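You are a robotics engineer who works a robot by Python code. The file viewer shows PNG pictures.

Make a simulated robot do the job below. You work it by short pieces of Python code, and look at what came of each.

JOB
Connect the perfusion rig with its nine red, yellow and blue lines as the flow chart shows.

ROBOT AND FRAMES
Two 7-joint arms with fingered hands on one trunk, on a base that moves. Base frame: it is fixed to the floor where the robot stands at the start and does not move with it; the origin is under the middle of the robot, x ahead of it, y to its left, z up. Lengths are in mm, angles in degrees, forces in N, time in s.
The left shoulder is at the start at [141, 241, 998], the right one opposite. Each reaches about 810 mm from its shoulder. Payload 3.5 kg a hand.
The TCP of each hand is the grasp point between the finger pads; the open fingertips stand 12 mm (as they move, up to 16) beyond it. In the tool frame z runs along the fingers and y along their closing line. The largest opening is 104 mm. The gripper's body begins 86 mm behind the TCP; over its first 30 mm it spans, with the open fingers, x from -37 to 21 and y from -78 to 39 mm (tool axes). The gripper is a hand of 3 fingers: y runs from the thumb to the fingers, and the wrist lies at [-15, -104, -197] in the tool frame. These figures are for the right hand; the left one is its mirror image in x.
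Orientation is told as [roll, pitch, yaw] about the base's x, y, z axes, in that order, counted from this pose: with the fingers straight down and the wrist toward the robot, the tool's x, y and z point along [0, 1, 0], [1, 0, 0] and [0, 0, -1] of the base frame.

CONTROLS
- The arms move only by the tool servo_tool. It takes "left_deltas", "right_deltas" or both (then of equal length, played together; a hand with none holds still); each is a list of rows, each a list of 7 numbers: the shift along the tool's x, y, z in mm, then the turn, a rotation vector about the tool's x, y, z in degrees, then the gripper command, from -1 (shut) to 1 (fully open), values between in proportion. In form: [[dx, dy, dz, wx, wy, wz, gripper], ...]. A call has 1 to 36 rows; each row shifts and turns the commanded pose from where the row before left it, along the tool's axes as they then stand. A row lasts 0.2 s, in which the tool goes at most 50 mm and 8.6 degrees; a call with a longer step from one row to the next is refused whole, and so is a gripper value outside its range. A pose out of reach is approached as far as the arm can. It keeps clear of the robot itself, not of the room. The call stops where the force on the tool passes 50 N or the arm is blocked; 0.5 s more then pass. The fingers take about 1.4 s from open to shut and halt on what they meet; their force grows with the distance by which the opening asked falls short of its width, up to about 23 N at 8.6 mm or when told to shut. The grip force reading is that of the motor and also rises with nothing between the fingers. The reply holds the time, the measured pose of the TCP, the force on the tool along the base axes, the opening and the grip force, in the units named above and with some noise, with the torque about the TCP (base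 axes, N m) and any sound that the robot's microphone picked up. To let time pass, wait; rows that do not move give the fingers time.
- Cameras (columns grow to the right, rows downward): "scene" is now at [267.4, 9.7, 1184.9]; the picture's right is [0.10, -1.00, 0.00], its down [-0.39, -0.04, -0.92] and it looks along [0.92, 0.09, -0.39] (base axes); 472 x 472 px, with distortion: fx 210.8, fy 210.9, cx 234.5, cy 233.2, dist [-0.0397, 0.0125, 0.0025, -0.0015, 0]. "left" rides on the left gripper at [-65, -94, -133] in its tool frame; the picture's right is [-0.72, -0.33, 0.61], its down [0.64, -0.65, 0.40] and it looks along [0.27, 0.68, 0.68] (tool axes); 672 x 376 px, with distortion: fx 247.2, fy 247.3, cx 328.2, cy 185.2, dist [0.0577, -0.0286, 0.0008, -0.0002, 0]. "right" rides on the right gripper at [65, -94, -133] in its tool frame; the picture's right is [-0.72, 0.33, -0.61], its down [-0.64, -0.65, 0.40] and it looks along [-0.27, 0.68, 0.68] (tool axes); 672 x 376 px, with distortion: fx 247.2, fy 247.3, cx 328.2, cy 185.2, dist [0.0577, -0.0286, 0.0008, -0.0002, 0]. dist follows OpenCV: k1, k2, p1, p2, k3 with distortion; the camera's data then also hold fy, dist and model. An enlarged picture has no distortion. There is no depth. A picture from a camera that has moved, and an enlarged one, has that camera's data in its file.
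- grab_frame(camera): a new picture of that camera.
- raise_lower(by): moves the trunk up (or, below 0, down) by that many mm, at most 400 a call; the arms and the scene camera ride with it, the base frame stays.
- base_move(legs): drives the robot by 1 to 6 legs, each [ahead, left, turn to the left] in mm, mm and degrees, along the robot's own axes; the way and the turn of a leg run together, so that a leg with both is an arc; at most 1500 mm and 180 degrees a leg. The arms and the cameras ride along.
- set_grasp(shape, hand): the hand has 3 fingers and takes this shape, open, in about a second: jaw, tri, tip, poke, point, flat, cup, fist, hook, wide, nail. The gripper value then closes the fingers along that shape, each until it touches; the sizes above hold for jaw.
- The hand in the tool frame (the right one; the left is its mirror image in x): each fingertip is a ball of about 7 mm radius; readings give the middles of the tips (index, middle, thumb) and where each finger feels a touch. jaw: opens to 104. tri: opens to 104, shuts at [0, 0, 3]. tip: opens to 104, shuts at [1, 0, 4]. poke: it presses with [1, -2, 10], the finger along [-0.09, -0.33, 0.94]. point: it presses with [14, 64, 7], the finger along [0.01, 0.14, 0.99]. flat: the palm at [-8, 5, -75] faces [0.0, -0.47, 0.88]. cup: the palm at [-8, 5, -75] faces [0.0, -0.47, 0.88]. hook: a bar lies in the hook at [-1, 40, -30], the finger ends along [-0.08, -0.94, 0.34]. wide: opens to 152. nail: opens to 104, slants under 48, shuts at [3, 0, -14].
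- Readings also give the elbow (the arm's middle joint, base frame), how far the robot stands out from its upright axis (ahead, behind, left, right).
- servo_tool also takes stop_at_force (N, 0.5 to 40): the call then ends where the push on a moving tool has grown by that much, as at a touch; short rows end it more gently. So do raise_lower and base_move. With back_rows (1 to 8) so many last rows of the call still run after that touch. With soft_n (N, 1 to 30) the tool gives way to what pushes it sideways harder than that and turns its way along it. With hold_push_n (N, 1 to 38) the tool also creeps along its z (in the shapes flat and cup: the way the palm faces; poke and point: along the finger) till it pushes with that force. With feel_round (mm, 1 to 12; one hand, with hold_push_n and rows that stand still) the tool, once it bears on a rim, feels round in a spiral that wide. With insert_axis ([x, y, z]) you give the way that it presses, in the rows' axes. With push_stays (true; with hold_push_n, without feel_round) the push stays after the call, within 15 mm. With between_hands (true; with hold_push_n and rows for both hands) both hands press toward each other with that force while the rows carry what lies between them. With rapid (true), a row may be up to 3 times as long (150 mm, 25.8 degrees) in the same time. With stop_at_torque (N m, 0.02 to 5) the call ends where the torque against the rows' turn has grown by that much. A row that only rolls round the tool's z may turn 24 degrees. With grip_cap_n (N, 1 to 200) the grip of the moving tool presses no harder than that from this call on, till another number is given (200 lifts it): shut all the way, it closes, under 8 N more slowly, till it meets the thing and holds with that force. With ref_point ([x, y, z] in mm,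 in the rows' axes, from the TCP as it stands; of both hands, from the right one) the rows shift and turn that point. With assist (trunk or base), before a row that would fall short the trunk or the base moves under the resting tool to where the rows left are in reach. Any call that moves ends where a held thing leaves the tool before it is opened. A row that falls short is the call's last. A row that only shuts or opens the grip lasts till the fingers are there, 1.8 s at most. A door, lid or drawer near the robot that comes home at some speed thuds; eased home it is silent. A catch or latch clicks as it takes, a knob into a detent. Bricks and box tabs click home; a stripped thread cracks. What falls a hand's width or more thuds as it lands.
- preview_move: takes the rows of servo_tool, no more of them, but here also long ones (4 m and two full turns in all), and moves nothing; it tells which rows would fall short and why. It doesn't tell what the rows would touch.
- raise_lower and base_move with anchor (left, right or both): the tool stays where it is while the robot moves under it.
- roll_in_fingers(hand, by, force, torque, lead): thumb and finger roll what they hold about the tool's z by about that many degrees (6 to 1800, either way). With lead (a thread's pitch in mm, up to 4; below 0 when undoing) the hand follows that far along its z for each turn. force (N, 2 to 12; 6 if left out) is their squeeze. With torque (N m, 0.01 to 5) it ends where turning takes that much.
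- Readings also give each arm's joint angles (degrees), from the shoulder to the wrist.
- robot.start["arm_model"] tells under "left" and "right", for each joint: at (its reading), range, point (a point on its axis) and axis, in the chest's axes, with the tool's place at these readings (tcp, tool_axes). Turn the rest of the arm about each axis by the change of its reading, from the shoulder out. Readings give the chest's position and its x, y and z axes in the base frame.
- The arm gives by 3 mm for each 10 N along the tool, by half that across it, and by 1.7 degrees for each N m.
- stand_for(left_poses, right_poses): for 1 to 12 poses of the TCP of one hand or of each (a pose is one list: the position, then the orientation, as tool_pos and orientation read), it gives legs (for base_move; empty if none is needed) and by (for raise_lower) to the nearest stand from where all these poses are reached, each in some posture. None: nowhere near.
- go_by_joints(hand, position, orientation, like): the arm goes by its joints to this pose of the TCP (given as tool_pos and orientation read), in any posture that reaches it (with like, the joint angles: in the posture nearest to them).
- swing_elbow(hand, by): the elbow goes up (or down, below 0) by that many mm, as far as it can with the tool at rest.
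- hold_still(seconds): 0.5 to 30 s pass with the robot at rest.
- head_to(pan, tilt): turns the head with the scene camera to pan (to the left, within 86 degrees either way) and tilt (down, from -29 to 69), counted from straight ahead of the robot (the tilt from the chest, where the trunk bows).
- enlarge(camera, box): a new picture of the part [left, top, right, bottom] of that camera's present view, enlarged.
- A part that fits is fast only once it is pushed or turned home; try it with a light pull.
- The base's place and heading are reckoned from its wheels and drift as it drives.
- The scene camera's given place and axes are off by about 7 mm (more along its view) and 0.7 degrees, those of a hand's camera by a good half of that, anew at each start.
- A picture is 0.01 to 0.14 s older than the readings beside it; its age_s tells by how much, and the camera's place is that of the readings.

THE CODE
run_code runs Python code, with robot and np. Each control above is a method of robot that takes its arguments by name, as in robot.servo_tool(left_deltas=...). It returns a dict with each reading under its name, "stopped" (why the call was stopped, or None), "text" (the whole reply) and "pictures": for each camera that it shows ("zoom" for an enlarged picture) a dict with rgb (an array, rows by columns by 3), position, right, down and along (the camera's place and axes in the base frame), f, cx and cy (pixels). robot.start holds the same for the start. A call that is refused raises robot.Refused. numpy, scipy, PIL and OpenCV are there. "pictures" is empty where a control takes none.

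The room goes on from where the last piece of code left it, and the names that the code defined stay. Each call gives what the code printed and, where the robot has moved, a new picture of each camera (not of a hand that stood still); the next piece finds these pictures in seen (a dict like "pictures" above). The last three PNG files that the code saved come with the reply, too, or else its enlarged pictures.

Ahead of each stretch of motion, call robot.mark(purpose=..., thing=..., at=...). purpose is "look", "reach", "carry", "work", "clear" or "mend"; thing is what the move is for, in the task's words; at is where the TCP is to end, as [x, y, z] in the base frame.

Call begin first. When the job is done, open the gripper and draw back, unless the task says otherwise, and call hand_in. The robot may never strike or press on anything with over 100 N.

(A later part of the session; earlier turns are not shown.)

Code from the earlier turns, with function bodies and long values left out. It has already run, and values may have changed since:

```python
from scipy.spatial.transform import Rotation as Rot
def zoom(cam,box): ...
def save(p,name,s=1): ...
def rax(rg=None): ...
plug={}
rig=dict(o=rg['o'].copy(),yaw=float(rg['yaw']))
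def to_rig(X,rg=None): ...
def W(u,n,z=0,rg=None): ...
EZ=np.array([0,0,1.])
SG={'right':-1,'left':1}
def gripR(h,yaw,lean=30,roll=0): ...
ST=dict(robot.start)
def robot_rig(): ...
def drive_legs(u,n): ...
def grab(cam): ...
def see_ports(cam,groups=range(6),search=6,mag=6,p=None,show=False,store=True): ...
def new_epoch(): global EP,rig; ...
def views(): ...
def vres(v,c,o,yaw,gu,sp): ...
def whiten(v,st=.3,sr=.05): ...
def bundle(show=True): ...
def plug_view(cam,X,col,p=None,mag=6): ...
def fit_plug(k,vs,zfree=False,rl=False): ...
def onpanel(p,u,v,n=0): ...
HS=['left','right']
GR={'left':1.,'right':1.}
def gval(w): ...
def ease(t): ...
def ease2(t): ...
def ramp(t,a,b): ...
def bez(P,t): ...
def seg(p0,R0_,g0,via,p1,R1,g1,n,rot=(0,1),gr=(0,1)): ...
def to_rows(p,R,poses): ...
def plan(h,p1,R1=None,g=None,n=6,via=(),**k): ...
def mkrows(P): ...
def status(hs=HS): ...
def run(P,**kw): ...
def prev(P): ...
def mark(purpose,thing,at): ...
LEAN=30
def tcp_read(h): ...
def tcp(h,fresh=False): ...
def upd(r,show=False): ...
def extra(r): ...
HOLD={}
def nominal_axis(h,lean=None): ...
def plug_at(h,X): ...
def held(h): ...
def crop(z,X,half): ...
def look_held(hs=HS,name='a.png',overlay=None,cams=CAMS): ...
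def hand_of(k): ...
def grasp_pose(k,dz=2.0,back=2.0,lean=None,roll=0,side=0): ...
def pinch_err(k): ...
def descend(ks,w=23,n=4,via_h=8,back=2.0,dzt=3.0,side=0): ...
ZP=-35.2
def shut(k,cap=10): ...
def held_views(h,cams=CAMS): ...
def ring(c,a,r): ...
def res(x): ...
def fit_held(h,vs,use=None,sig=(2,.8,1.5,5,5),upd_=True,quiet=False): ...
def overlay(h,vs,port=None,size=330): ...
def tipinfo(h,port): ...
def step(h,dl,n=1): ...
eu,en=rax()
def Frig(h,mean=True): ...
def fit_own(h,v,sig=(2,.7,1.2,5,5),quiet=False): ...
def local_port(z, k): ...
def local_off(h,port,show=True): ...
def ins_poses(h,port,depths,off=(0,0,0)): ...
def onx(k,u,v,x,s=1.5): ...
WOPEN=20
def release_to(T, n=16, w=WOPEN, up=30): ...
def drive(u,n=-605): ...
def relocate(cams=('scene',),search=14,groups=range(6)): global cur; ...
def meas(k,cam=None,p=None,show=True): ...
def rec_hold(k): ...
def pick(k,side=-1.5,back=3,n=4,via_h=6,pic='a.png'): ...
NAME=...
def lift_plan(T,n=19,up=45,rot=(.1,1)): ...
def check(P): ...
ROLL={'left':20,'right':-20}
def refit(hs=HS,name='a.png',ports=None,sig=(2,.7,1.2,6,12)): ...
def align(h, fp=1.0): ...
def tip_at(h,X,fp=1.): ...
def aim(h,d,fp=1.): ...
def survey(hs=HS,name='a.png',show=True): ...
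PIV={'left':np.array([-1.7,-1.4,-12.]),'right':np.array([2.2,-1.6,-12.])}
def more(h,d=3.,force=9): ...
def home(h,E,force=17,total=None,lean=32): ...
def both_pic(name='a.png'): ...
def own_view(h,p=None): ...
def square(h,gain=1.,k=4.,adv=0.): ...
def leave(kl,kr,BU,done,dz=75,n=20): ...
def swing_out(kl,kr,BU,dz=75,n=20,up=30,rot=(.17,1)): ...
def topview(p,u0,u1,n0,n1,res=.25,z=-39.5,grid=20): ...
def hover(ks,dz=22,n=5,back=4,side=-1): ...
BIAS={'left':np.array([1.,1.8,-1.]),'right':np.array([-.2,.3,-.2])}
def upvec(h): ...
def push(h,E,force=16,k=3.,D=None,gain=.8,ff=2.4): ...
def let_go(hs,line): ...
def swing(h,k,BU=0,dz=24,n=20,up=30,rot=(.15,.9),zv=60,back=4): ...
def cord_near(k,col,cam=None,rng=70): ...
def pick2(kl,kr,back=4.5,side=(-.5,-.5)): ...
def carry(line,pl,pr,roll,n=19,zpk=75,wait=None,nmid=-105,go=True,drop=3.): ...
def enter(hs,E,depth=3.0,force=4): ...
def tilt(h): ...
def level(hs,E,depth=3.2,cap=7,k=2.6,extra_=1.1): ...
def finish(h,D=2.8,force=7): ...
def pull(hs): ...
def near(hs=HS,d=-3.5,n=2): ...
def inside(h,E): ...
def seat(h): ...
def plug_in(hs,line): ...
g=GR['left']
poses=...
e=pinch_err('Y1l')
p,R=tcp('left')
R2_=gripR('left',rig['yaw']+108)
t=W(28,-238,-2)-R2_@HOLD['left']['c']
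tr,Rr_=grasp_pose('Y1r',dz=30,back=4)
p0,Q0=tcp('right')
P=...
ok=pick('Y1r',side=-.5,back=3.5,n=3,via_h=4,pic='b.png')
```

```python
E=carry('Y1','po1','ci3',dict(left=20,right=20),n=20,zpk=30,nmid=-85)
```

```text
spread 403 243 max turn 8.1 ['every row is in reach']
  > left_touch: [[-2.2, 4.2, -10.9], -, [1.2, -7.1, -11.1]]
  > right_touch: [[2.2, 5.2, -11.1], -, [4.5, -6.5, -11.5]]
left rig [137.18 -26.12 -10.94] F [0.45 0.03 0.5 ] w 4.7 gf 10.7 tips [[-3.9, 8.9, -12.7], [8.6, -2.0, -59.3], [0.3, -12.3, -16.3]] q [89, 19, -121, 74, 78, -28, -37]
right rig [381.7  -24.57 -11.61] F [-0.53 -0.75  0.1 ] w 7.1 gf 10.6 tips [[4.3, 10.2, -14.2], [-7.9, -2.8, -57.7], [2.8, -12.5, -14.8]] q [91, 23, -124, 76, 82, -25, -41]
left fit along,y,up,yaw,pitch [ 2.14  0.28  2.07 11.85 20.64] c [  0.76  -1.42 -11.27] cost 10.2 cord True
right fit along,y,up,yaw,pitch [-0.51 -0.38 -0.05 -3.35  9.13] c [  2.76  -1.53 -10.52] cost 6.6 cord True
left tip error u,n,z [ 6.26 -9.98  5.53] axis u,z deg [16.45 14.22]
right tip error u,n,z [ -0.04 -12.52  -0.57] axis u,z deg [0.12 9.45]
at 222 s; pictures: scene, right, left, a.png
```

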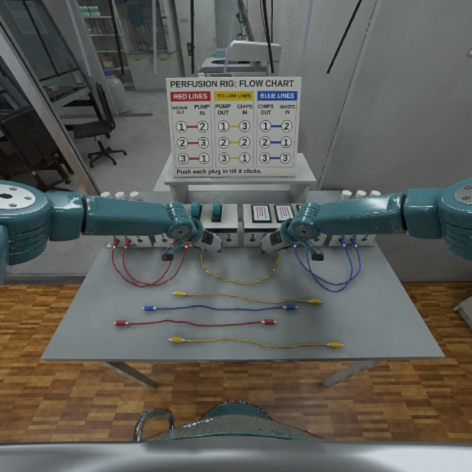

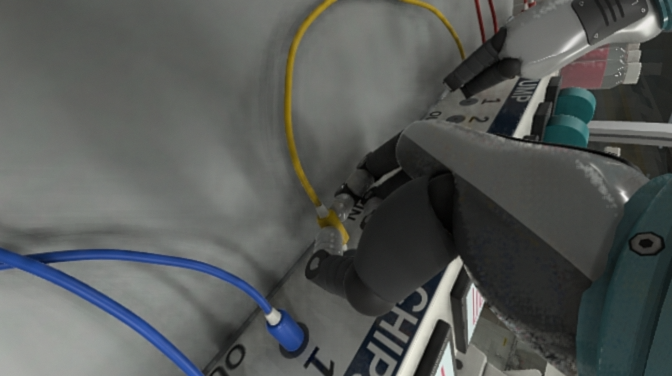

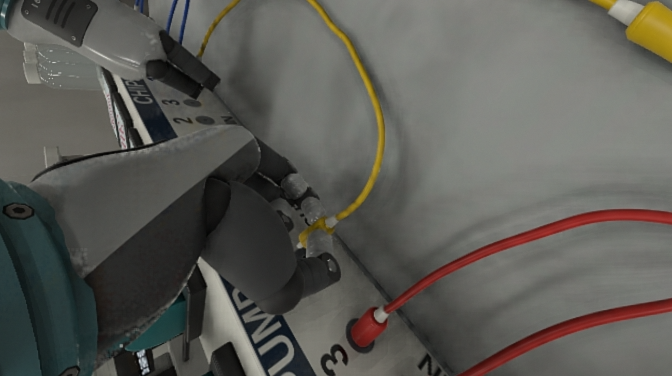

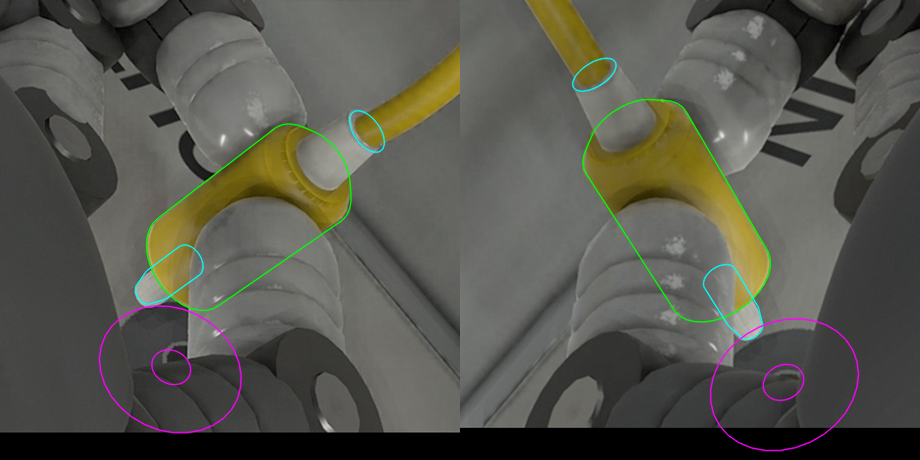

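```python
def align(h,fp=1.):
    a0=nominal_axis(h); e1=np.array([0,1.,0]); e2=np.array([SG[h]*np.sin(np.radians(LEAN)),0,-np.cos(np.radians(LEAN))]); a=HOLD[h]['a']
    ya=np.clip(np.arcsin(a@e1)*.6,-np.radians(4),np.radians(4)); pi_=np.arctan2(a@e2,a@a0)
    pi_=min(pi_,np.radians(17))*fp if pi_>0 else pi_
    at=np.cos(ya)*(np.cos(pi_)*a0+np.sin(pi_)*e2)+np.sin(ya)*e1
    R=gripR(h,rig['yaw'],LEAN,ROLL[h]); a=R@at; en=rax()[1]; v=np.cross(a,en); s=np.linalg.norm(v)
    return (Rot.from_rotvec(v/s*np.arcsin(s)).as_matrix() if s>1e-9 else np.eye(3))@R
mark('work','first yellow line into PUMP OUT 1 and CHIPS IN 3',aim('right',9,0)[0])
E.update(near(HS,n=3)); E.update(enter(HS,E)); print([(inside(h,E),tilt(h)) for h in HS])
```

```text
> left_touch: [[-1.5, 3.9, -12.1], -, [1.1, -6.3, -10.9]]
  > right_touch: [[3.3, 4.2, -10.7], -, [3.2, -6.7, -11.8]]
left fit along,y,up,yaw,pitch [ 1.98  0.19  2.1  11.44 20.93] c [  0.63  -1.51 -11.37] cost 10.2 cord True
right fit along,y,up,yaw,pitch [-0.54 -0.44 -0.05 -3.23  9.  ] c [  2.79  -1.59 -10.53] cost 6.5 cord True
left tip error u,n,z [ 0.32 -5.89  0.53] axis u,z deg [13.46 15.78]
right tip error u,n,z [-1.83 -5.66 -0.12] axis u,z deg [-1.96  8.59]
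STOPPED: stopped in row 4 (left hand): the force on the tool changed by as much as was asked; the commanded pose now lies on the row's line, as far along as the tool got
  > left_touch: [[-3.8, 3.4, -11.2], -, [-2.0, -7.5, -10.9]]
  > right_touch: [[2.4, 5.0, -10.8], -, [3.3, -7.3, -12.3]]
left F [-0.14 -1.35 -0.9 ] gf 15.0
right F [ 0.38 -0.38 -0.9 ] gf 10.0
left fit along,y,up,yaw,pitch [ 1.04  0.38  2.5  11.35 26.65] c [  0.02  -1.77 -12.2 ] cost 11.0 cord True
right fit along,y,up,yaw,pitch [-0.81 -0.63 -0.06 -3.24 10.73] c [  3.03  -1.78 -10.66] cost 7.6 cord True
left tip error u,n,z [-0.71 -1.28  1.42] axis u,z deg [14.57 20.08]
right tip error u,n,z [1.07 0.28 2.38] axis u,z deg [-2.39 10.28]
[(np.False_, np.float64(25.656523953159564)), (np.False_, np.float64(10.610159093400698))]
at 225 s; pictures: scene, right, left, a.png
```

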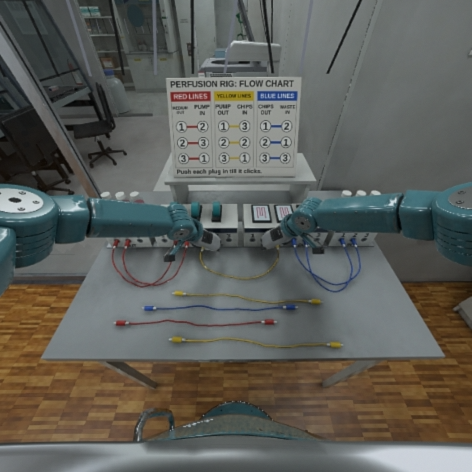

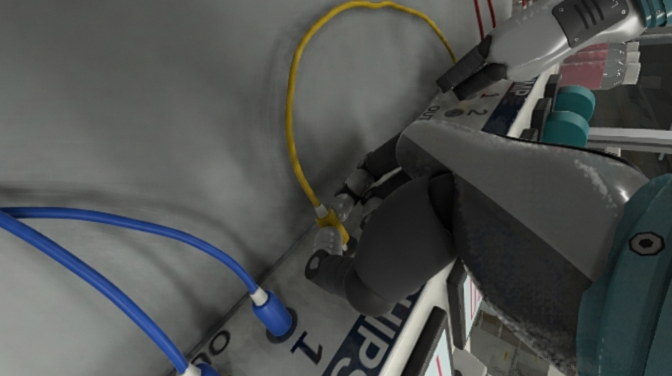

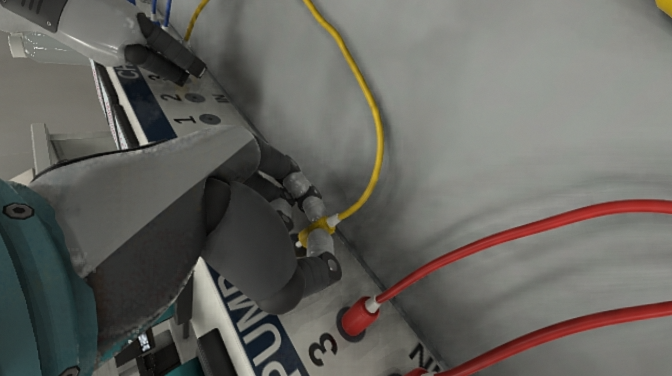

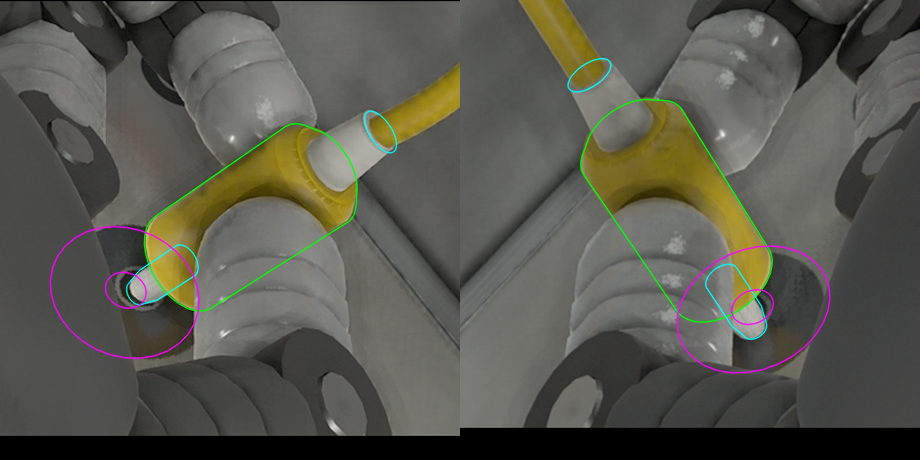

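```python
h='left'; p,R=tcp(h); X,a=held(h); ax=to_rig(rig['o']+a); L=21+float((HOLD[h]['c']-PIV[h])@HOLD[h]['a']); print(L,ax)
poses=[]
for g,f in [(.8,.08),(1.5,.3),(2.1,.55),(2.7,.8),(3.3,1),(3.3,1)]:
    b=a*(1-f)+en*f; b/=np.linalg.norm(b); poses.append((p+(L-.5)*(a-b)*1.04+en*g,R,-1))
r=run({h:poses},grip_cap_n=7); print(Frig(h)); E.update(survey([h],show=False)); print(inside(h,E),tilt(h))
```

```text
22.60357247581092 [0.25 0.9  0.35]
  > left_touch: [[-1.3, 4.8, -9.4], -, [0.0, -7.4, -9.5]]
  > right_touch: [[2.9, 5.1, -11.0], -, [2.7, -7.2, -12.1]]
[-0.88 -5.16 -2.6 ]
left fit along,y,up,yaw,pitch [0.18 0.44 0.19 2.97 5.92] c [ -1.88  -1.91 -10.62] cost 6.5 cord True
left tip error u,n,z [-0.57  0.97  1.04] axis u,z deg [1.47 5.73]
True 5.925494112006875
at 226 s; pictures: scene, left, a.png
```

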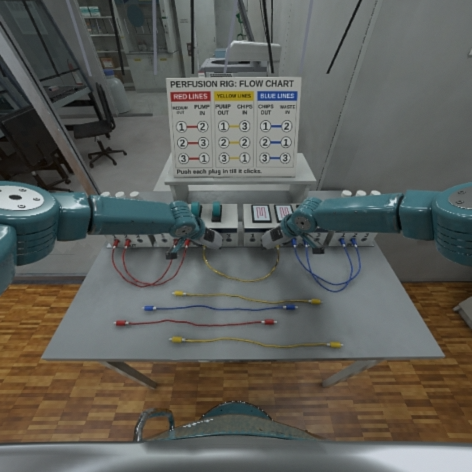

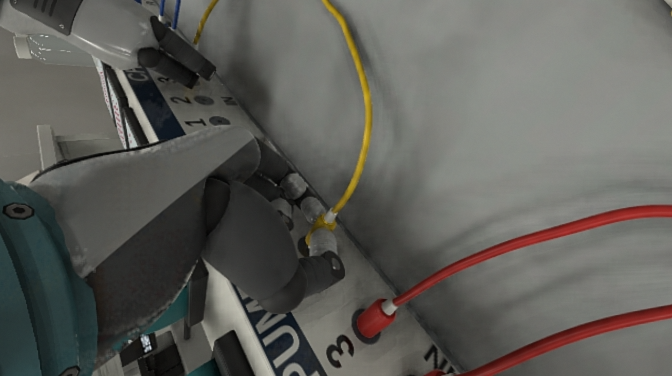

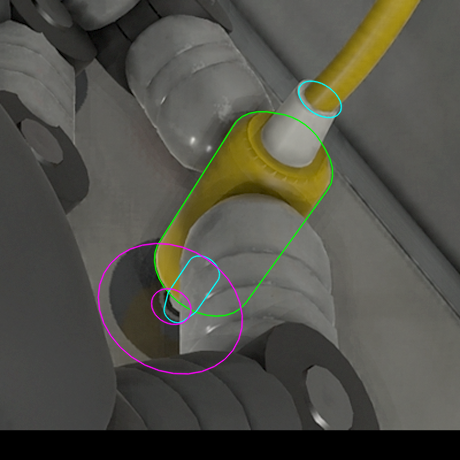

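```python
def seat(h,**k):
    ok=push(h,E,**k)
    if not ok:
        E.update(survey([h],show=False))
        if E[h][1]>3 and tilt(h)<11 and Frig(h)[1]>-17: ok=finish(h)
    if ok: pull([h])
    return ok
ok=seat('left',gain=.45,ff=3.); print(ok); status(['left']); both_pic('b.png')
```

```text
> left_touch: [[-0.4, 5.1, -7.5], -, [1.5, -7.2, -9.4]]
  > right_touch: [[3.0, 5.2, -10.9], -, [3.5, -6.8, -12.2]]
  > heard: snap
left push 11.1 F [ -1.11 -12.12  -1.3 ] pinch [  0.7  -12.8    1.08] gf 22.8 CLICK
  > left_touch: [[-1.1, 4.9, -8.2], -, [1.4, -7.5, -9.2]]
  > right_touch: [[1.8, 5.0, -10.5], -, [3.2, -7.0, -12.8]]
  > left_touch: [[-0.8, 5.1, -8.3], -, [1.5, -6.8, -9.9]]
  > right_touch: [[0.4, 4.2, -9.4], -, [2.3, -6.3, -10.0]]
left pull [-1.09  5.13 -2.7 ] pinch [ -2.75 -15.21   1.02]
True
left rig [133.93 -10.14  -8.85] F [-1.09  5.13 -2.7 ] w 3.3 gf 23.3 tips [[-3.1, 8.9, -11.8], [8.6, -2.0, -59.3], [0.8, -11.3, -14.9]] q [88, 17, -118, 68, 81, -31, -39]
at 229 s; pictures: scene, left, b.png
```

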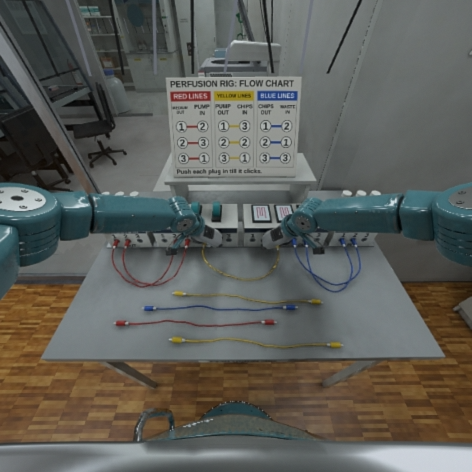

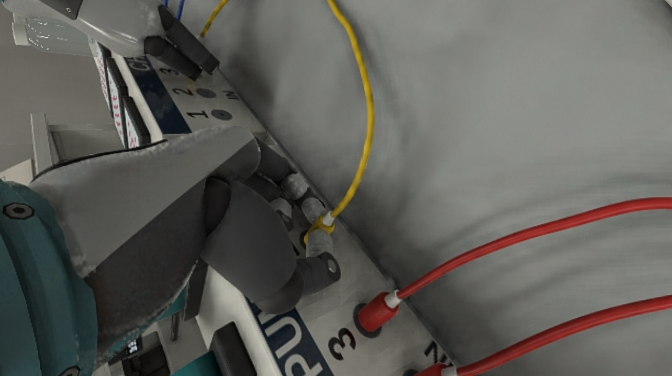

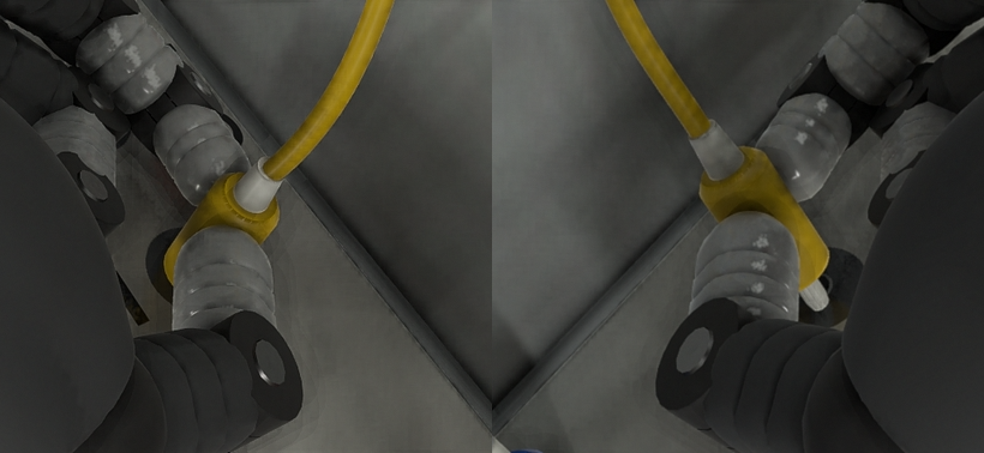

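```python
let_go(['left'],'Y1')
E.update(survey(['right'],show=False)); print(Frig('right'))
h='right'; p,R=tcp(h); e=E[h]+BIAS[h]
mark('mend','right plug of the first yellow line',p)
t=p-e[0]*eu-e[2]*EZ+en*(-2.5-e[1])
r=run({h:[(p+en*(-3-e[1]),R,-1),(t-en*.7,R,-1),(t,R,-1)]}); E.update(survey([h],show=False))
```

```text
> left_mean force: [-0.12, 0.41, -0.14]
  > right_mean force: [-1.28, -0.48, -0.3]
  > right_touch: [[1.4, 3.9, -10.2], -, [2.1, -6.6, -10.9]]
right fit along,y,up,yaw,pitch [-1.4  -0.49  0.   -6.4  16.42] c [  3.51  -2.49 -11.  ] cost 7.6 cord True
right tip error u,n,z [2.69 0.32 3.64] axis u,z deg [-1.37 16.12]
[-0.06 -1.37 -0.3 ]
  > right_touch: [[2.2, 4.8, -10.0], -, [2.4, -7.9, -11.1]]
right fit along,y,up,yaw,pitch [-1.18 -0.53 -0.07 -6.36 15.61] c [  3.36  -2.53 -10.83] cost 7.9 cord True
right tip error u,n,z [-0.52 -0.71 -0.52] axis u,z deg [-1.1  15.41]
at 232 s; pictures: scene, right, left, a.png
```

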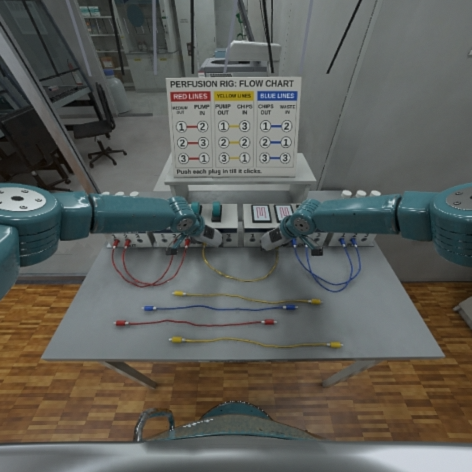

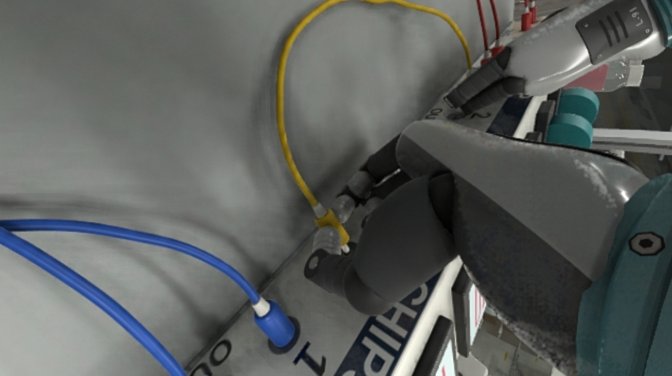

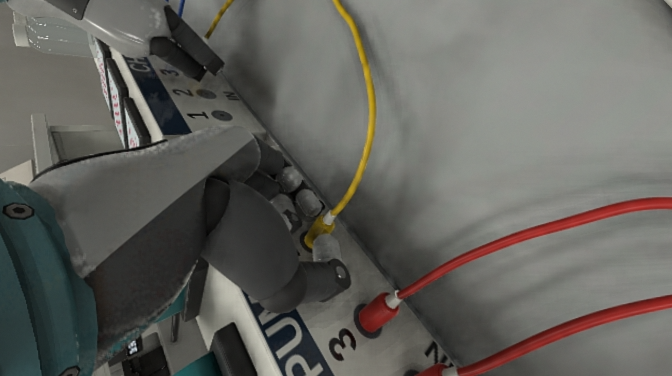

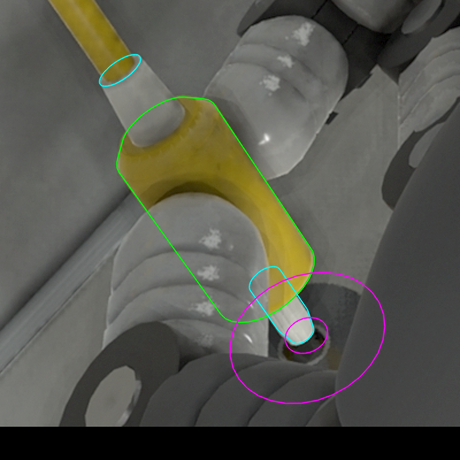

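```python
def level(hs,E,depth=3.2,cap=7,k=3.):
    P={}
    for h in hs:
        p,R=tcp(h); X,a=held(h); F=Frig(h); L=21+float((HOLD[h]['c']-PIV[h])@HOLD[h]['a'])
        adv=float(np.clip(depth-(E[h][1]+BIAS[h][1])+(2.+F[1])/2.5,.8,3.)); P[h]=[]
        for g,f in [(.4,.08),(.6,.4),(.8,.75),(1,1),(1,1)]:
            b=a*(1-f)+en*f; b/=np.linalg.norm(b); d=(L-1)*(a-b); dn=d@en
            P[h].append((p+(d-dn*en)*1.12+dn*en+upvec(h)*.5*f+en*adv*g+(F[0]*eu+F[2]*EZ)/k*f,R,-1))
    r=run(P,grip_cap_n=cap)
    for h in hs: print(h,'F',Frig(h),'gf',ST[h+'_grasp_force'])
    return survey(hs,show=False)
def rest(hs):
    if not all(inside(h,E) for h in hs): print('NOT INSIDE'); return False
    lv=[h for h in hs if tilt(h)>4.5]
    if lv:
        E.update(level(lv,E))
        if not all(inside(h,E) and tilt(h)<7.5 for h in hs): print('NOT LEVEL'); return False
    for h in hs:
        if h!=hs[0]: E.update(survey([h],show=False))
        if not seat(h,gain=.6): print('NOT SEATED',h); return False
    return True
mark('work','right plug of the first yellow line into CHIPS IN 3',aim('right',9,0)[0])
E.update(enter(['right'],E)); ok=rest(['right']); print(ok); both_pic('b.png')
```

```text
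> right_touch: [[1.2, 3.8, -10.3], -, [2.8, -7.9, -10.8]]
right F [-1.71 -1.99 -1.2 ] gf 10.9
right fit along,y,up,yaw,pitch [-0.91 -0.63  0.21 -4.35 14.72] c [  2.99  -2.53 -10.94] cost 7.5 cord True
right tip error u,n,z [0.04 1.01 0.28] axis u,z deg [-2.71 14.04]
  > right_touch: [[0.9, 4.6, -9.0], -, [1.6, -8.1, -10.5]]
right F [ 1.01 -3.25 -3.4 ] gf 7.4
right fit along,y,up,yaw,pitch [-0.32 -0.59 -0.25 -2.49  3.95] c [  2.71  -2.49 -10.24] cost 7.1 cord True
right tip error u,n,z [-0.28  2.62  0.23] axis u,z deg [-0.91  3.79]
  > right_touch: [[0.8, 3.9, -9.0], -, [2.3, -8.9, -9.0]]
  > heard: snap
right push 11.0 F [ 1.29 -9.78 -1.5 ] pinch [-0.17 -9.31  0.17] gf 23.0 CLICK
  > right_touch: [[1.2, 4.1, -9.1], -, [2.2, -8.1, -10.6]]
right pull [-0.29  3.16 -3.5 ] pinch [ -0.99 -11.67   0.84]
True
at 237 s; pictures: scene, right, a.png, b.png
```

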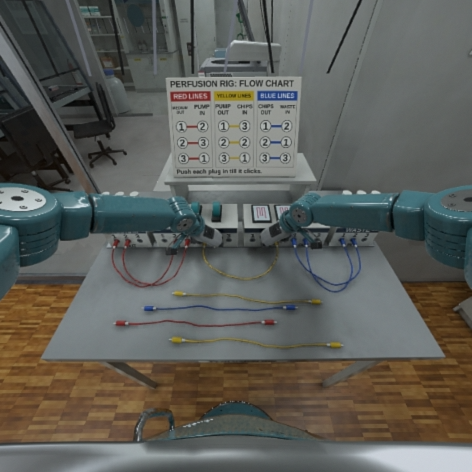

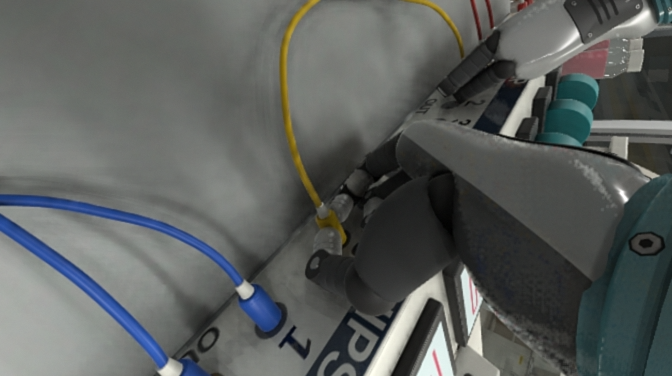

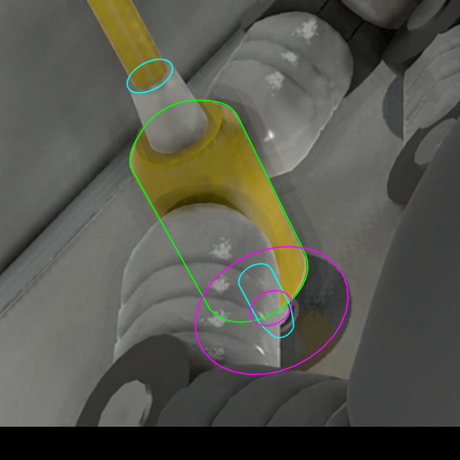

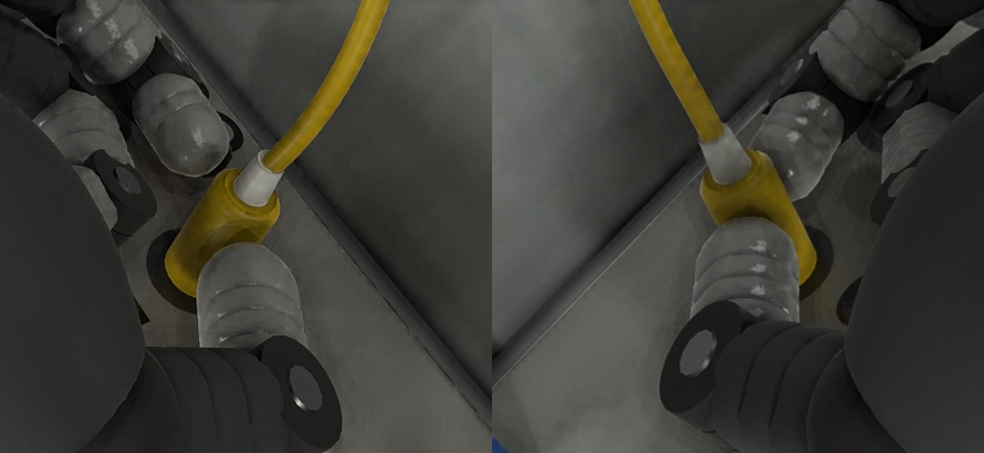

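```python
ps=grab('scene')
for k in ['Y2l','Y2r','B3l','B3r','R3l','R3r','Y3l','Y3r']: meas(k,'scene',ps)
let_go(['right'],'Y1')
P={'left':swing('left','Y2l',n=21,rot=(.12,.95),back=3.5),'right':swing('right','Y2r',n=21,rot=(.12,.95),back=3.5)}
if check(P):
    mark('reach','plugs of the second yellow line',grasp_pose('Y2r')[0])
    r=run(P); status()
    for k in ['Y2l','Y2r']: meas(k); print('  pinch',pinch_err(k))
    cord_near('Y2l','BR'); cord_near('Y2r','B')
```

```text
Y2l scene [  75.84 -178.23   85.36] was [  76.08 -178.18] 86.1 err 0.14
Y2r scene [ 470.71 -206.19  -93.93] was [ 470.5  -206.52] -92.9 err 0.18
B3l scene [  -0.69 -223.63   90.44] was [  -0.72 -223.12] 90.7 err 0.07
B3r scene [ 395.17 -221.86  -89.08] was [ 395.47 -221.91] -89.5 err 0.13
R3l scene [ -64.74 -265.29   89.3 ] was [ -64.77 -264.91] 90.7 err 0.14
R3r scene [ 331.07 -262.65  -89.42] was [ 331.37 -262.66] -89.4 err 0.15
Y3l scene [  94.01 -306.19   87.88] was [  93.84 -306.54] 88.7 err 0.08
Y3r scene [ 489.77 -320.72  -91.65] was [ 489.11 -321.4 ] -90.1 err 0.14
  > left_mean force: [-0.04, 0.01, 0.03]
  > right_mean force: [-0.1, -0.29, -0.18]
spread 407 235 max turn 7.3 ['every row is in reach']
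left rig [  71.63 -178.    -22.06] F [ 0.34 -0.47 -1.4 ] w 19.9 gf 0.1 tips [[-1.5, 18.1, -13.3], [8.5, -4.2, -47.0], [-1.1, -18.0, -15.1]] q [72, 26, -111, 109, 21, -97, 83]
right rig [ 476.55 -207.24  -18.95] F [ 0.19  0.46 -0.2 ] w 20.0 gf 0.1 tips [[2.6, 17.5, -12.6], [-8.5, -4.3, -46.6], [3.7, -17.7, -14.9]] q [71, 36, -110, 116, 20, -101, 87]
Y2l left [  76.73 -177.76   84.65] was [  75.84 -178.23] 85.4 err 0.21
  pinch [-4.15 -1.15 24.43]
Y2r right [ 472.83 -204.7   -94.53] was [ 470.71 -206.19] -93.9 err 0.22
  pinch [-5.77 -2.54 27.27]
Y2l B [(-25, [-38]), (-10, [-40]), (0, [-42]), (10, [-44])]
Y2l R [(-25, []), (-10, []), (0, []), (10, [])]
Y2r B [(-25, []), (-10, []), (0, []), (10, [])]
at 243 s; pictures: scene, right, left, 1112_zoom.png, 1114_zoom.png, 1116_zoom.png
```

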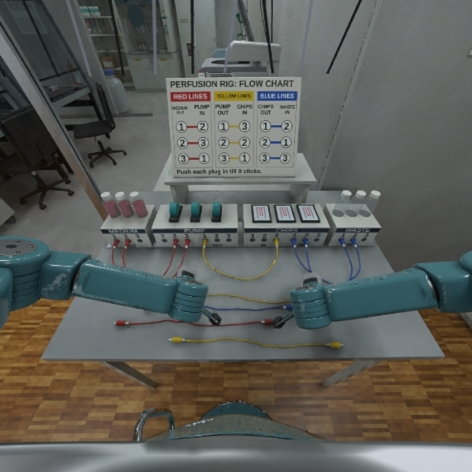

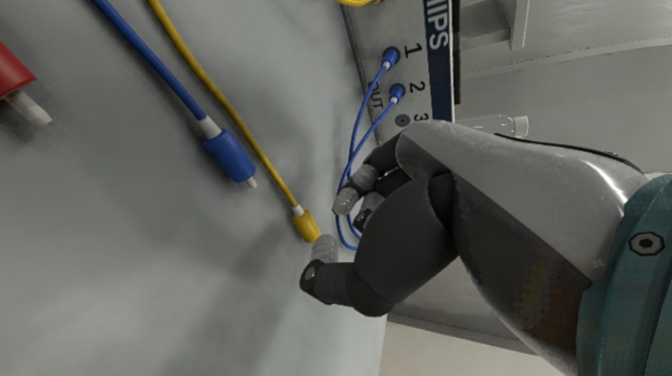

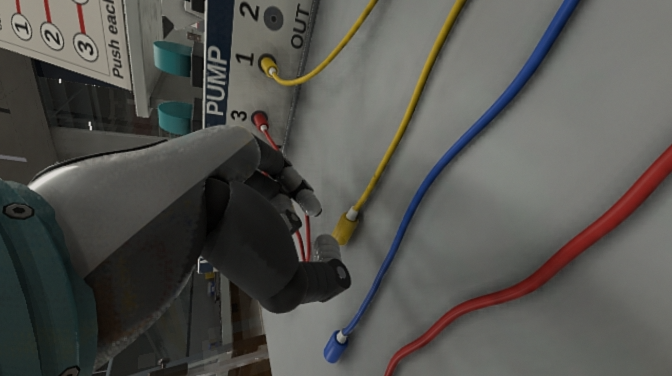

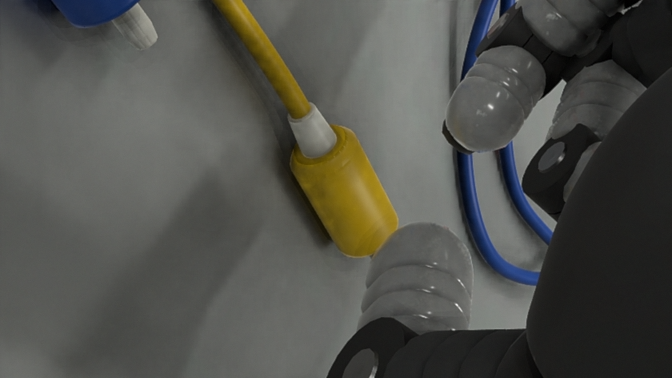

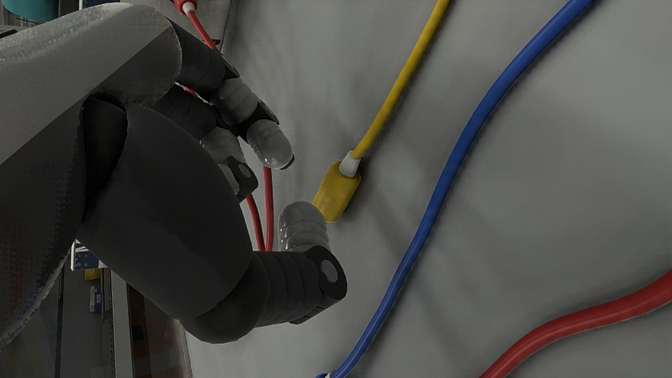

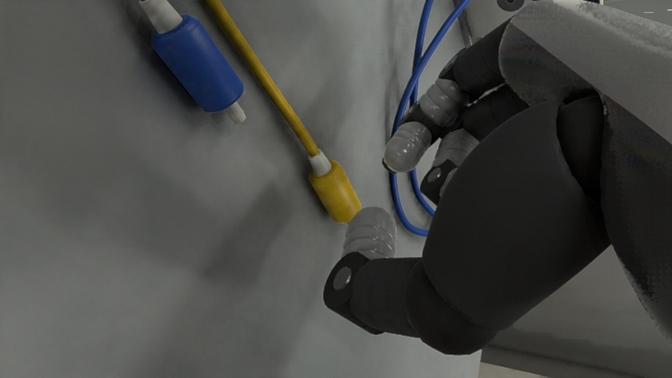

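```python
plug['Y2r']['r'][:2]=[472,-205.3]
def pick2(kl,kr,back=(3.3,4.3),side=(-.5,-.5),n=4):
    P={}
    for k,s,b in zip((kl,kr),side,back): P.update(descend([k],w=WOPEN,n=n,via_h=4,back=b,dzt=2.0,side=s))
    r=run(P,stop_at_force=3.0); es=[pinch_err(k) for k in (kl,kr)]; print('pinch',es)
    if not all(e[2]<6.5 and abs(e[1])<5 and -8<e[0]<-.5 for e in es): print('NOT SHUT'); status(); both_pic('b.png'); return False
    P={h:[(*tcp(h),GR[h])]*2+[(*tcp(h),-1)]*2 for h in HS}
    r=run(P,hold_push_n=3,grip_cap_n=10)
    for k in (kl,kr): rec_hold(k)
    status(); both_pic('b.png')
    return all(6<ST[h+'_grip_width']<13.5 and ST[h+'_grasp_force']>3 for h in HS)
ok=pick2('Y2l','Y2r'); print(ok)
if ok: E=carry('Y2','po2','ci2',dict(left=20,right=20),n=21,zpk=65,nmid=-100)
```

```text
STOPPED: stopped in row 7 (right hand): the force on the tool changed by as much as was asked; the commanded pose now lies on the row's line, as far along as the tool got
  > right_touch: [[5.6, 12.7, -6.2], -, -]
pinch [array([-3.7 , -2.98,  1.11]), array([-5.08, -0.51,  2.14])]
  > left_mean force: [0.77, 0.48, 2.19]
  > left_touch: [[-4.3, 7.1, -12.8], -, [-3.2, -6.5, -13.1]]
  > right_mean force: [0.72, -0.01, 2.6]
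  > right_touch: [[2.3, 7.1, -11.1], -, [3.3, -7.1, -13.4]]
left held at [ -1.71  -1.   -10.31] pinch err [-2.47 -2.34  0.39]
right held at [ 0.68 -1.   -9.37] pinch err [-4.35 -0.84  0.47]
left rig [  69.99 -179.05  -46.22] F [0.73 1.21 2.2 ] w 11.6 gf 6.9 tips [[-3.7, 10.8, -14.9], [8.7, -4.6, -50.7], [-3.0, -13.6, -16.4]] q [70, 25, -112, 106, 19, -94, 83]
right rig [ 477.16 -206.25  -45.85] F [0.84 0.19 3.  ] w 10.5 gf 9.6 tips [[3.4, 10.6, -14.7], [-9.1, -3.1, -49.4], [2.6, -12.4, -16.4]] q [69, 35, -112, 112, 18, -98, 89]
True
spread 407 163 max turn 6.8 ['every row is in reach']
  > left_touch: [[-1.2, 5.5, -10.0], -, [-2.0, -7.0, -12.3]]
  > right_touch: [[1.8, 4.7, -10.9], -, [3.2, -6.8, -12.0]]
left rig [179.1  -27.03 -13.2 ] F [ 0.32 -0.02  1.1 ] w 7.5 gf 10.7 tips [[-3.6, 9.7, -14.7], [9.0, -2.1, -58.4], [-1.6, -11.8, -14.8]] q [89, 12, -122, 69, 79, -29, -34]
right rig [338.31 -27.94 -10.88] F [ 1.13 -0.15 -0.1 ] w 7.1 gf 10.0 tips [[2.9, 9.4, -14.1], [-8.2, -2.2, -59.4], [2.7, -13.2, -14.4]] q [90, 18, -122, 74, 79, -28, -36]
left fit along,y,up,yaw,pitch [ 0.86 -0.03  1.18  0.85 12.06] c [ -0.37  -1.08 -10.9 ] cost 6.6 cord True
right fit along,y,up,yaw,pitch [-1.09 -0.26  0.46 -3.74 14.77] c [  1.4   -2.16 -10.31] cost 6.4 cord True
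left tip error u,n,z [  4.18 -11.61   1.64] axis u,z deg [ 4.94 10.5 ]
right tip error u,n,z [ -3.3  -13.93   3.6 ] axis u,z deg [-1.4  14.32]
at 251 s; pictures: scene, right, left, b.png, a.png
```

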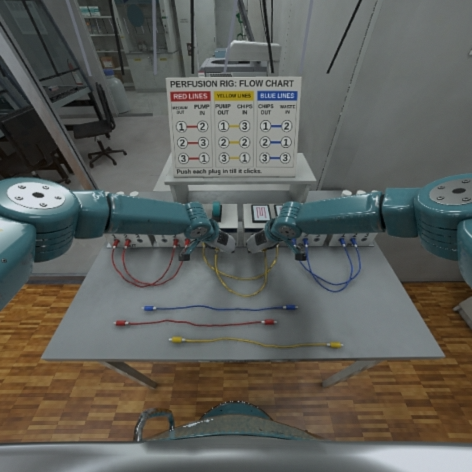

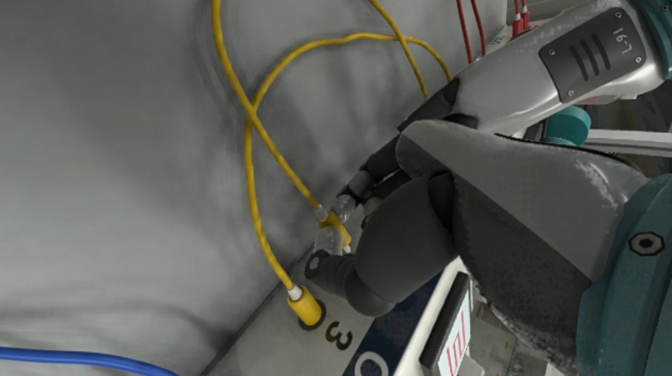

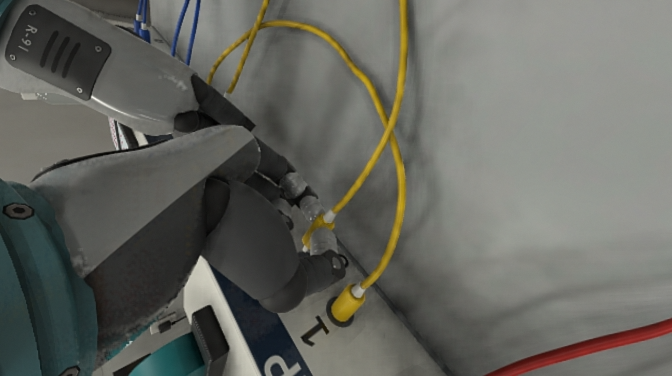

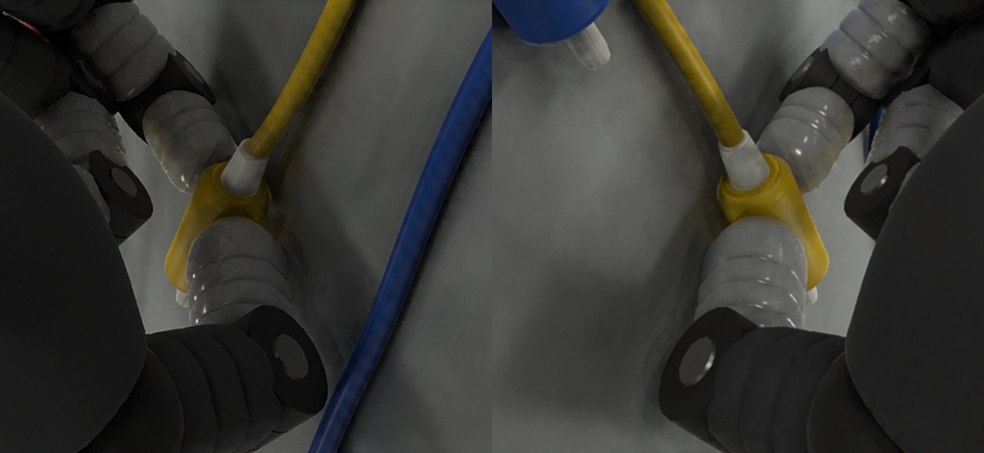

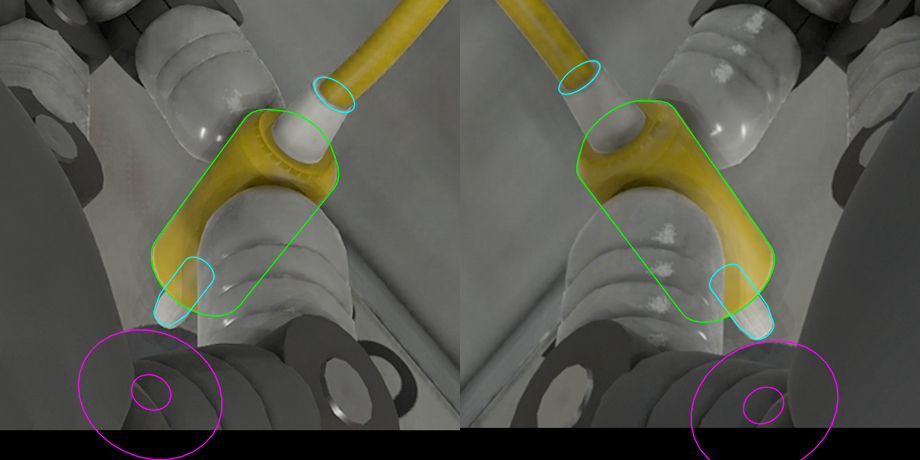

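```python
def trim(hs,d=-1.0):
    P={}
    for h in hs:
        p,R=tcp(h); e=E[h]+BIAS[h]; ax=to_rig(rig['o']+held(h)[1]); t=p-(e[0]+ax[0]*1.5)*eu-(e[2]+ax[2]*1.5)*EZ+en*(d-e[1]); P[h]=[((p+t)/2,R,-1),(t,R,-1)]
    r=run(P,stop_at_force=3); return survey(hs,show=False)
def offaxis(h): e=E[h]+BIAS[h]; return float(np.hypot(e[0],e[2]))
def approach(hs,line):
    mark('work',NAME[line]+' into its ports',aim(hs[-1],9,0)[0])
    E.update(near(hs,d=-3.2,n=3))
    t=[h for h in hs if offaxis(h)>1.0 or E[h][1]+BIAS[h][1]<-4.2]
    if t: E.update(trim(t))
    if any(offaxis(h)>1.9 for h in hs): print('OFF AXIS'); return False
    E.update(enter(hs,E)); print([(h,bool(inside(h,E)),round(tilt(h),1)) for h in hs]); return all(inside(h,E) for h in hs)
ok=approach(HS,'Y2')
```

```text
> left_touch: [[-1.6, 4.7, -10.3], -, [-2.3, -6.0, -12.8]]
  > right_touch: [[2.1, 5.5, -11.8], -, [3.3, -8.3, -11.4]]
left fit along,y,up,yaw,pitch [ 0.76 -0.11  1.27  1.12 12.3 ] c [ -0.41  -1.16 -11.03] cost 6.7 cord True
right fit along,y,up,yaw,pitch [-1.37 -0.5   0.63 -3.73 14.51] c [  1.55  -2.4  -10.6 ] cost 7.0 cord True
left tip error u,n,z [-1.59 -2.54  1.6 ] axis u,z deg [ 4.66 11.25]
right tip error u,n,z [ 2.11 -2.56 -0.16] axis u,z deg [-3.53 13.99]
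  > left_touch: [[-1.1, 6.0, -10.0], -, [-2.1, -6.9, -11.7]]
  > right_touch: [[2.1, 4.9, -10.4], -, [3.4, -7.4, -12.1]]
left fit along,y,up,yaw,pitch [ 0.66 -0.19  1.35  1.26 12.3 ] c [ -0.46  -1.24 -11.14] cost 6.5 cord True
right fit along,y,up,yaw,pitch [-1.33 -0.47  0.64 -3.57 14.49] c [  1.51  -2.37 -10.59] cost 7.2 cord True
left tip error u,n,z [-0.42 -3.43  0.09] axis u,z deg [ 4.82 11.13]
right tip error u,n,z [ 1.31 -2.68 -0.48] axis u,z deg [-3.59 13.96]
  > left_touch: [[-1.2, 4.3, -10.1], -, [-1.5, -7.4, -11.4]]
  > right_touch: [[2.0, 4.1, -11.0], -, [1.9, -8.0, -10.5]]
left F [ 0.7  -1.93 -0.9 ] gf 18.1
right F [ 0.6  -2.43 -1.1 ] gf 19.6
left fit along,y,up,yaw,pitch [-0.24 -0.3   1.37 -1.15 17.35] c [ -1.22  -1.65 -11.61] cost 7.6 cord True
right fit along,y,up,yaw,pitch [-1.5  -0.71  0.99 -3.88 15.53] c [  1.48  -2.61 -10.98] cost 8.1 cord True
left tip error u,n,z [-0.19 -0.07  1.21] axis u,z deg [ 4.38 16.23]
right tip error u,n,z [-0.22  2.4   0.13] axis u,z deg [-3.66 14.86]
[('left', False, np.float64(17.1)), ('right', True, np.float64(15.5))]
at 254 s; pictures: scene, right, left, a.png
```

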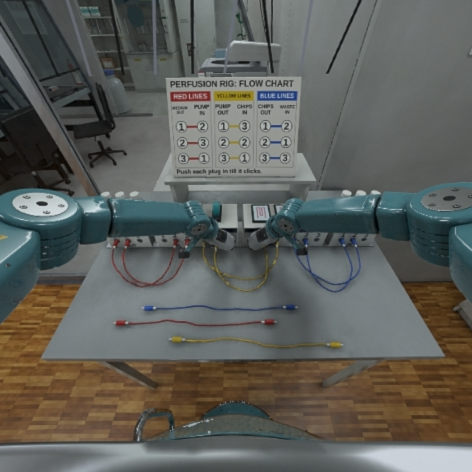

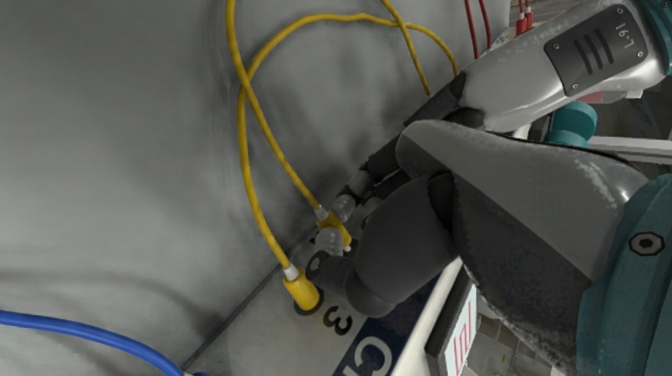

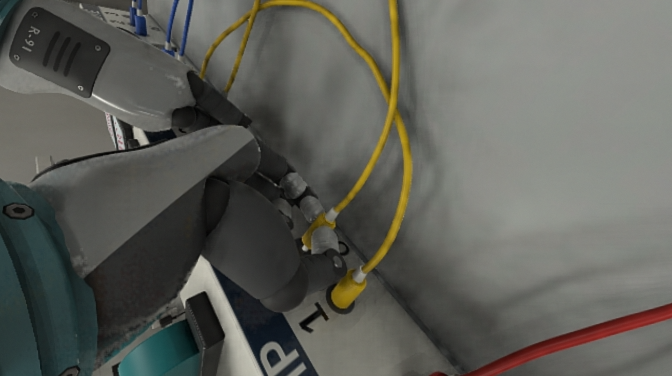

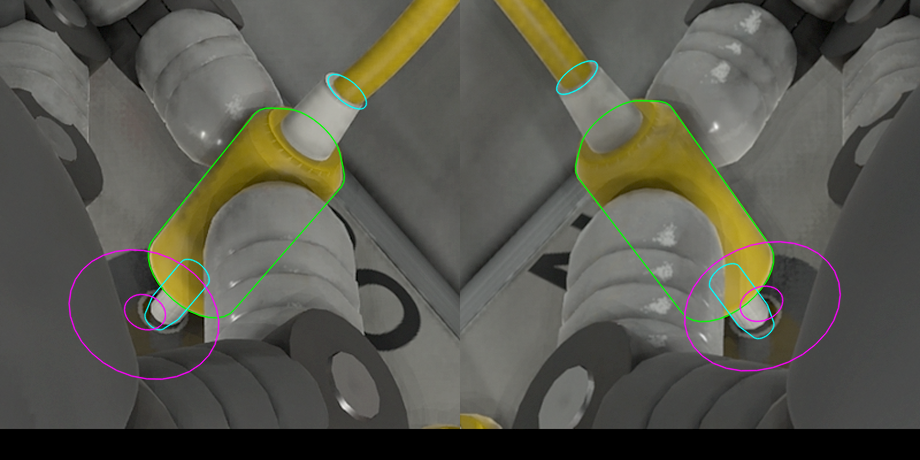

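```python
import inspect
print(E); status()
```

```text
{'left': array([-0.19, -0.07,  1.21]), 'right': array([-0.22,  2.4 ,  0.13])}
left rig [174.82 -13.69 -15.56] F [ 0.7  -1.93 -0.9 ] w 7.4 gf 18.1 tips [[-3.6, 9.7, -14.7], [9.0, -2.1, -58.4], [-2.8, -12.4, -15.1]] q [86, 12, -117, 65, 79, -31, -40]
right rig [342.84 -10.72 -14.28] F [ 0.6  -2.43 -1.1 ] w 7.8 gf 19.6 tips [[2.9, 9.4, -14.1], [-8.2, -2.2, -59.4], [2.7, -13.2, -14.4]] q [88, 17, -119, 67, 88, -28, -50]
at 254 s; pictures: none, as the robot has not moved
```

```python
mark('work',NAME['Y2']+' into its ports',aim('right',9,0)[0])
E.update(level(HS,E))
print([(h,bool(inside(h,E)),round(tilt(h),1)) for h in HS], BIAS)
```

```text
> left_touch: [[-1.2, 5.5, -9.6], -, [-3.0, -7.8, -10.9]]
  > right_touch: [[1.5, 3.8, -11.3], -, [1.8, -7.7, -11.3]]
left F [ 0.28 -4.46 -2.4 ] gf 7.3
right F [ 0.92 -2.45 -1.9 ] gf 7.0
left fit along,y,up,yaw,pitch [-0.81 -0.16 -0.27 -0.85  3.89] c [ -2.54  -1.61 -10.47] cost 6.5 cord True
right fit along,y,up,yaw,pitch [-1.35 -0.23 -0.39 -2.54 -1.42] c [ 2.04 -1.93 -9.7 ] cost 6.8 cord True
left tip error u,n,z [-0.01  2.85  0.5 ] axis u,z deg [0.29 4.17]
right tip error u,n,z [-0.64  3.1   0.01] axis u,z deg [ 0.77 -0.71]
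[('left', True, np.float64(4.2)), ('right', True, np.float64(1.0))] {'left': array([ 0.4,  0.8, -0.4]), 'right': array([-0.2,  0.3, -0.2])}
at 256 s; pictures: scene, right, left, a.png
```

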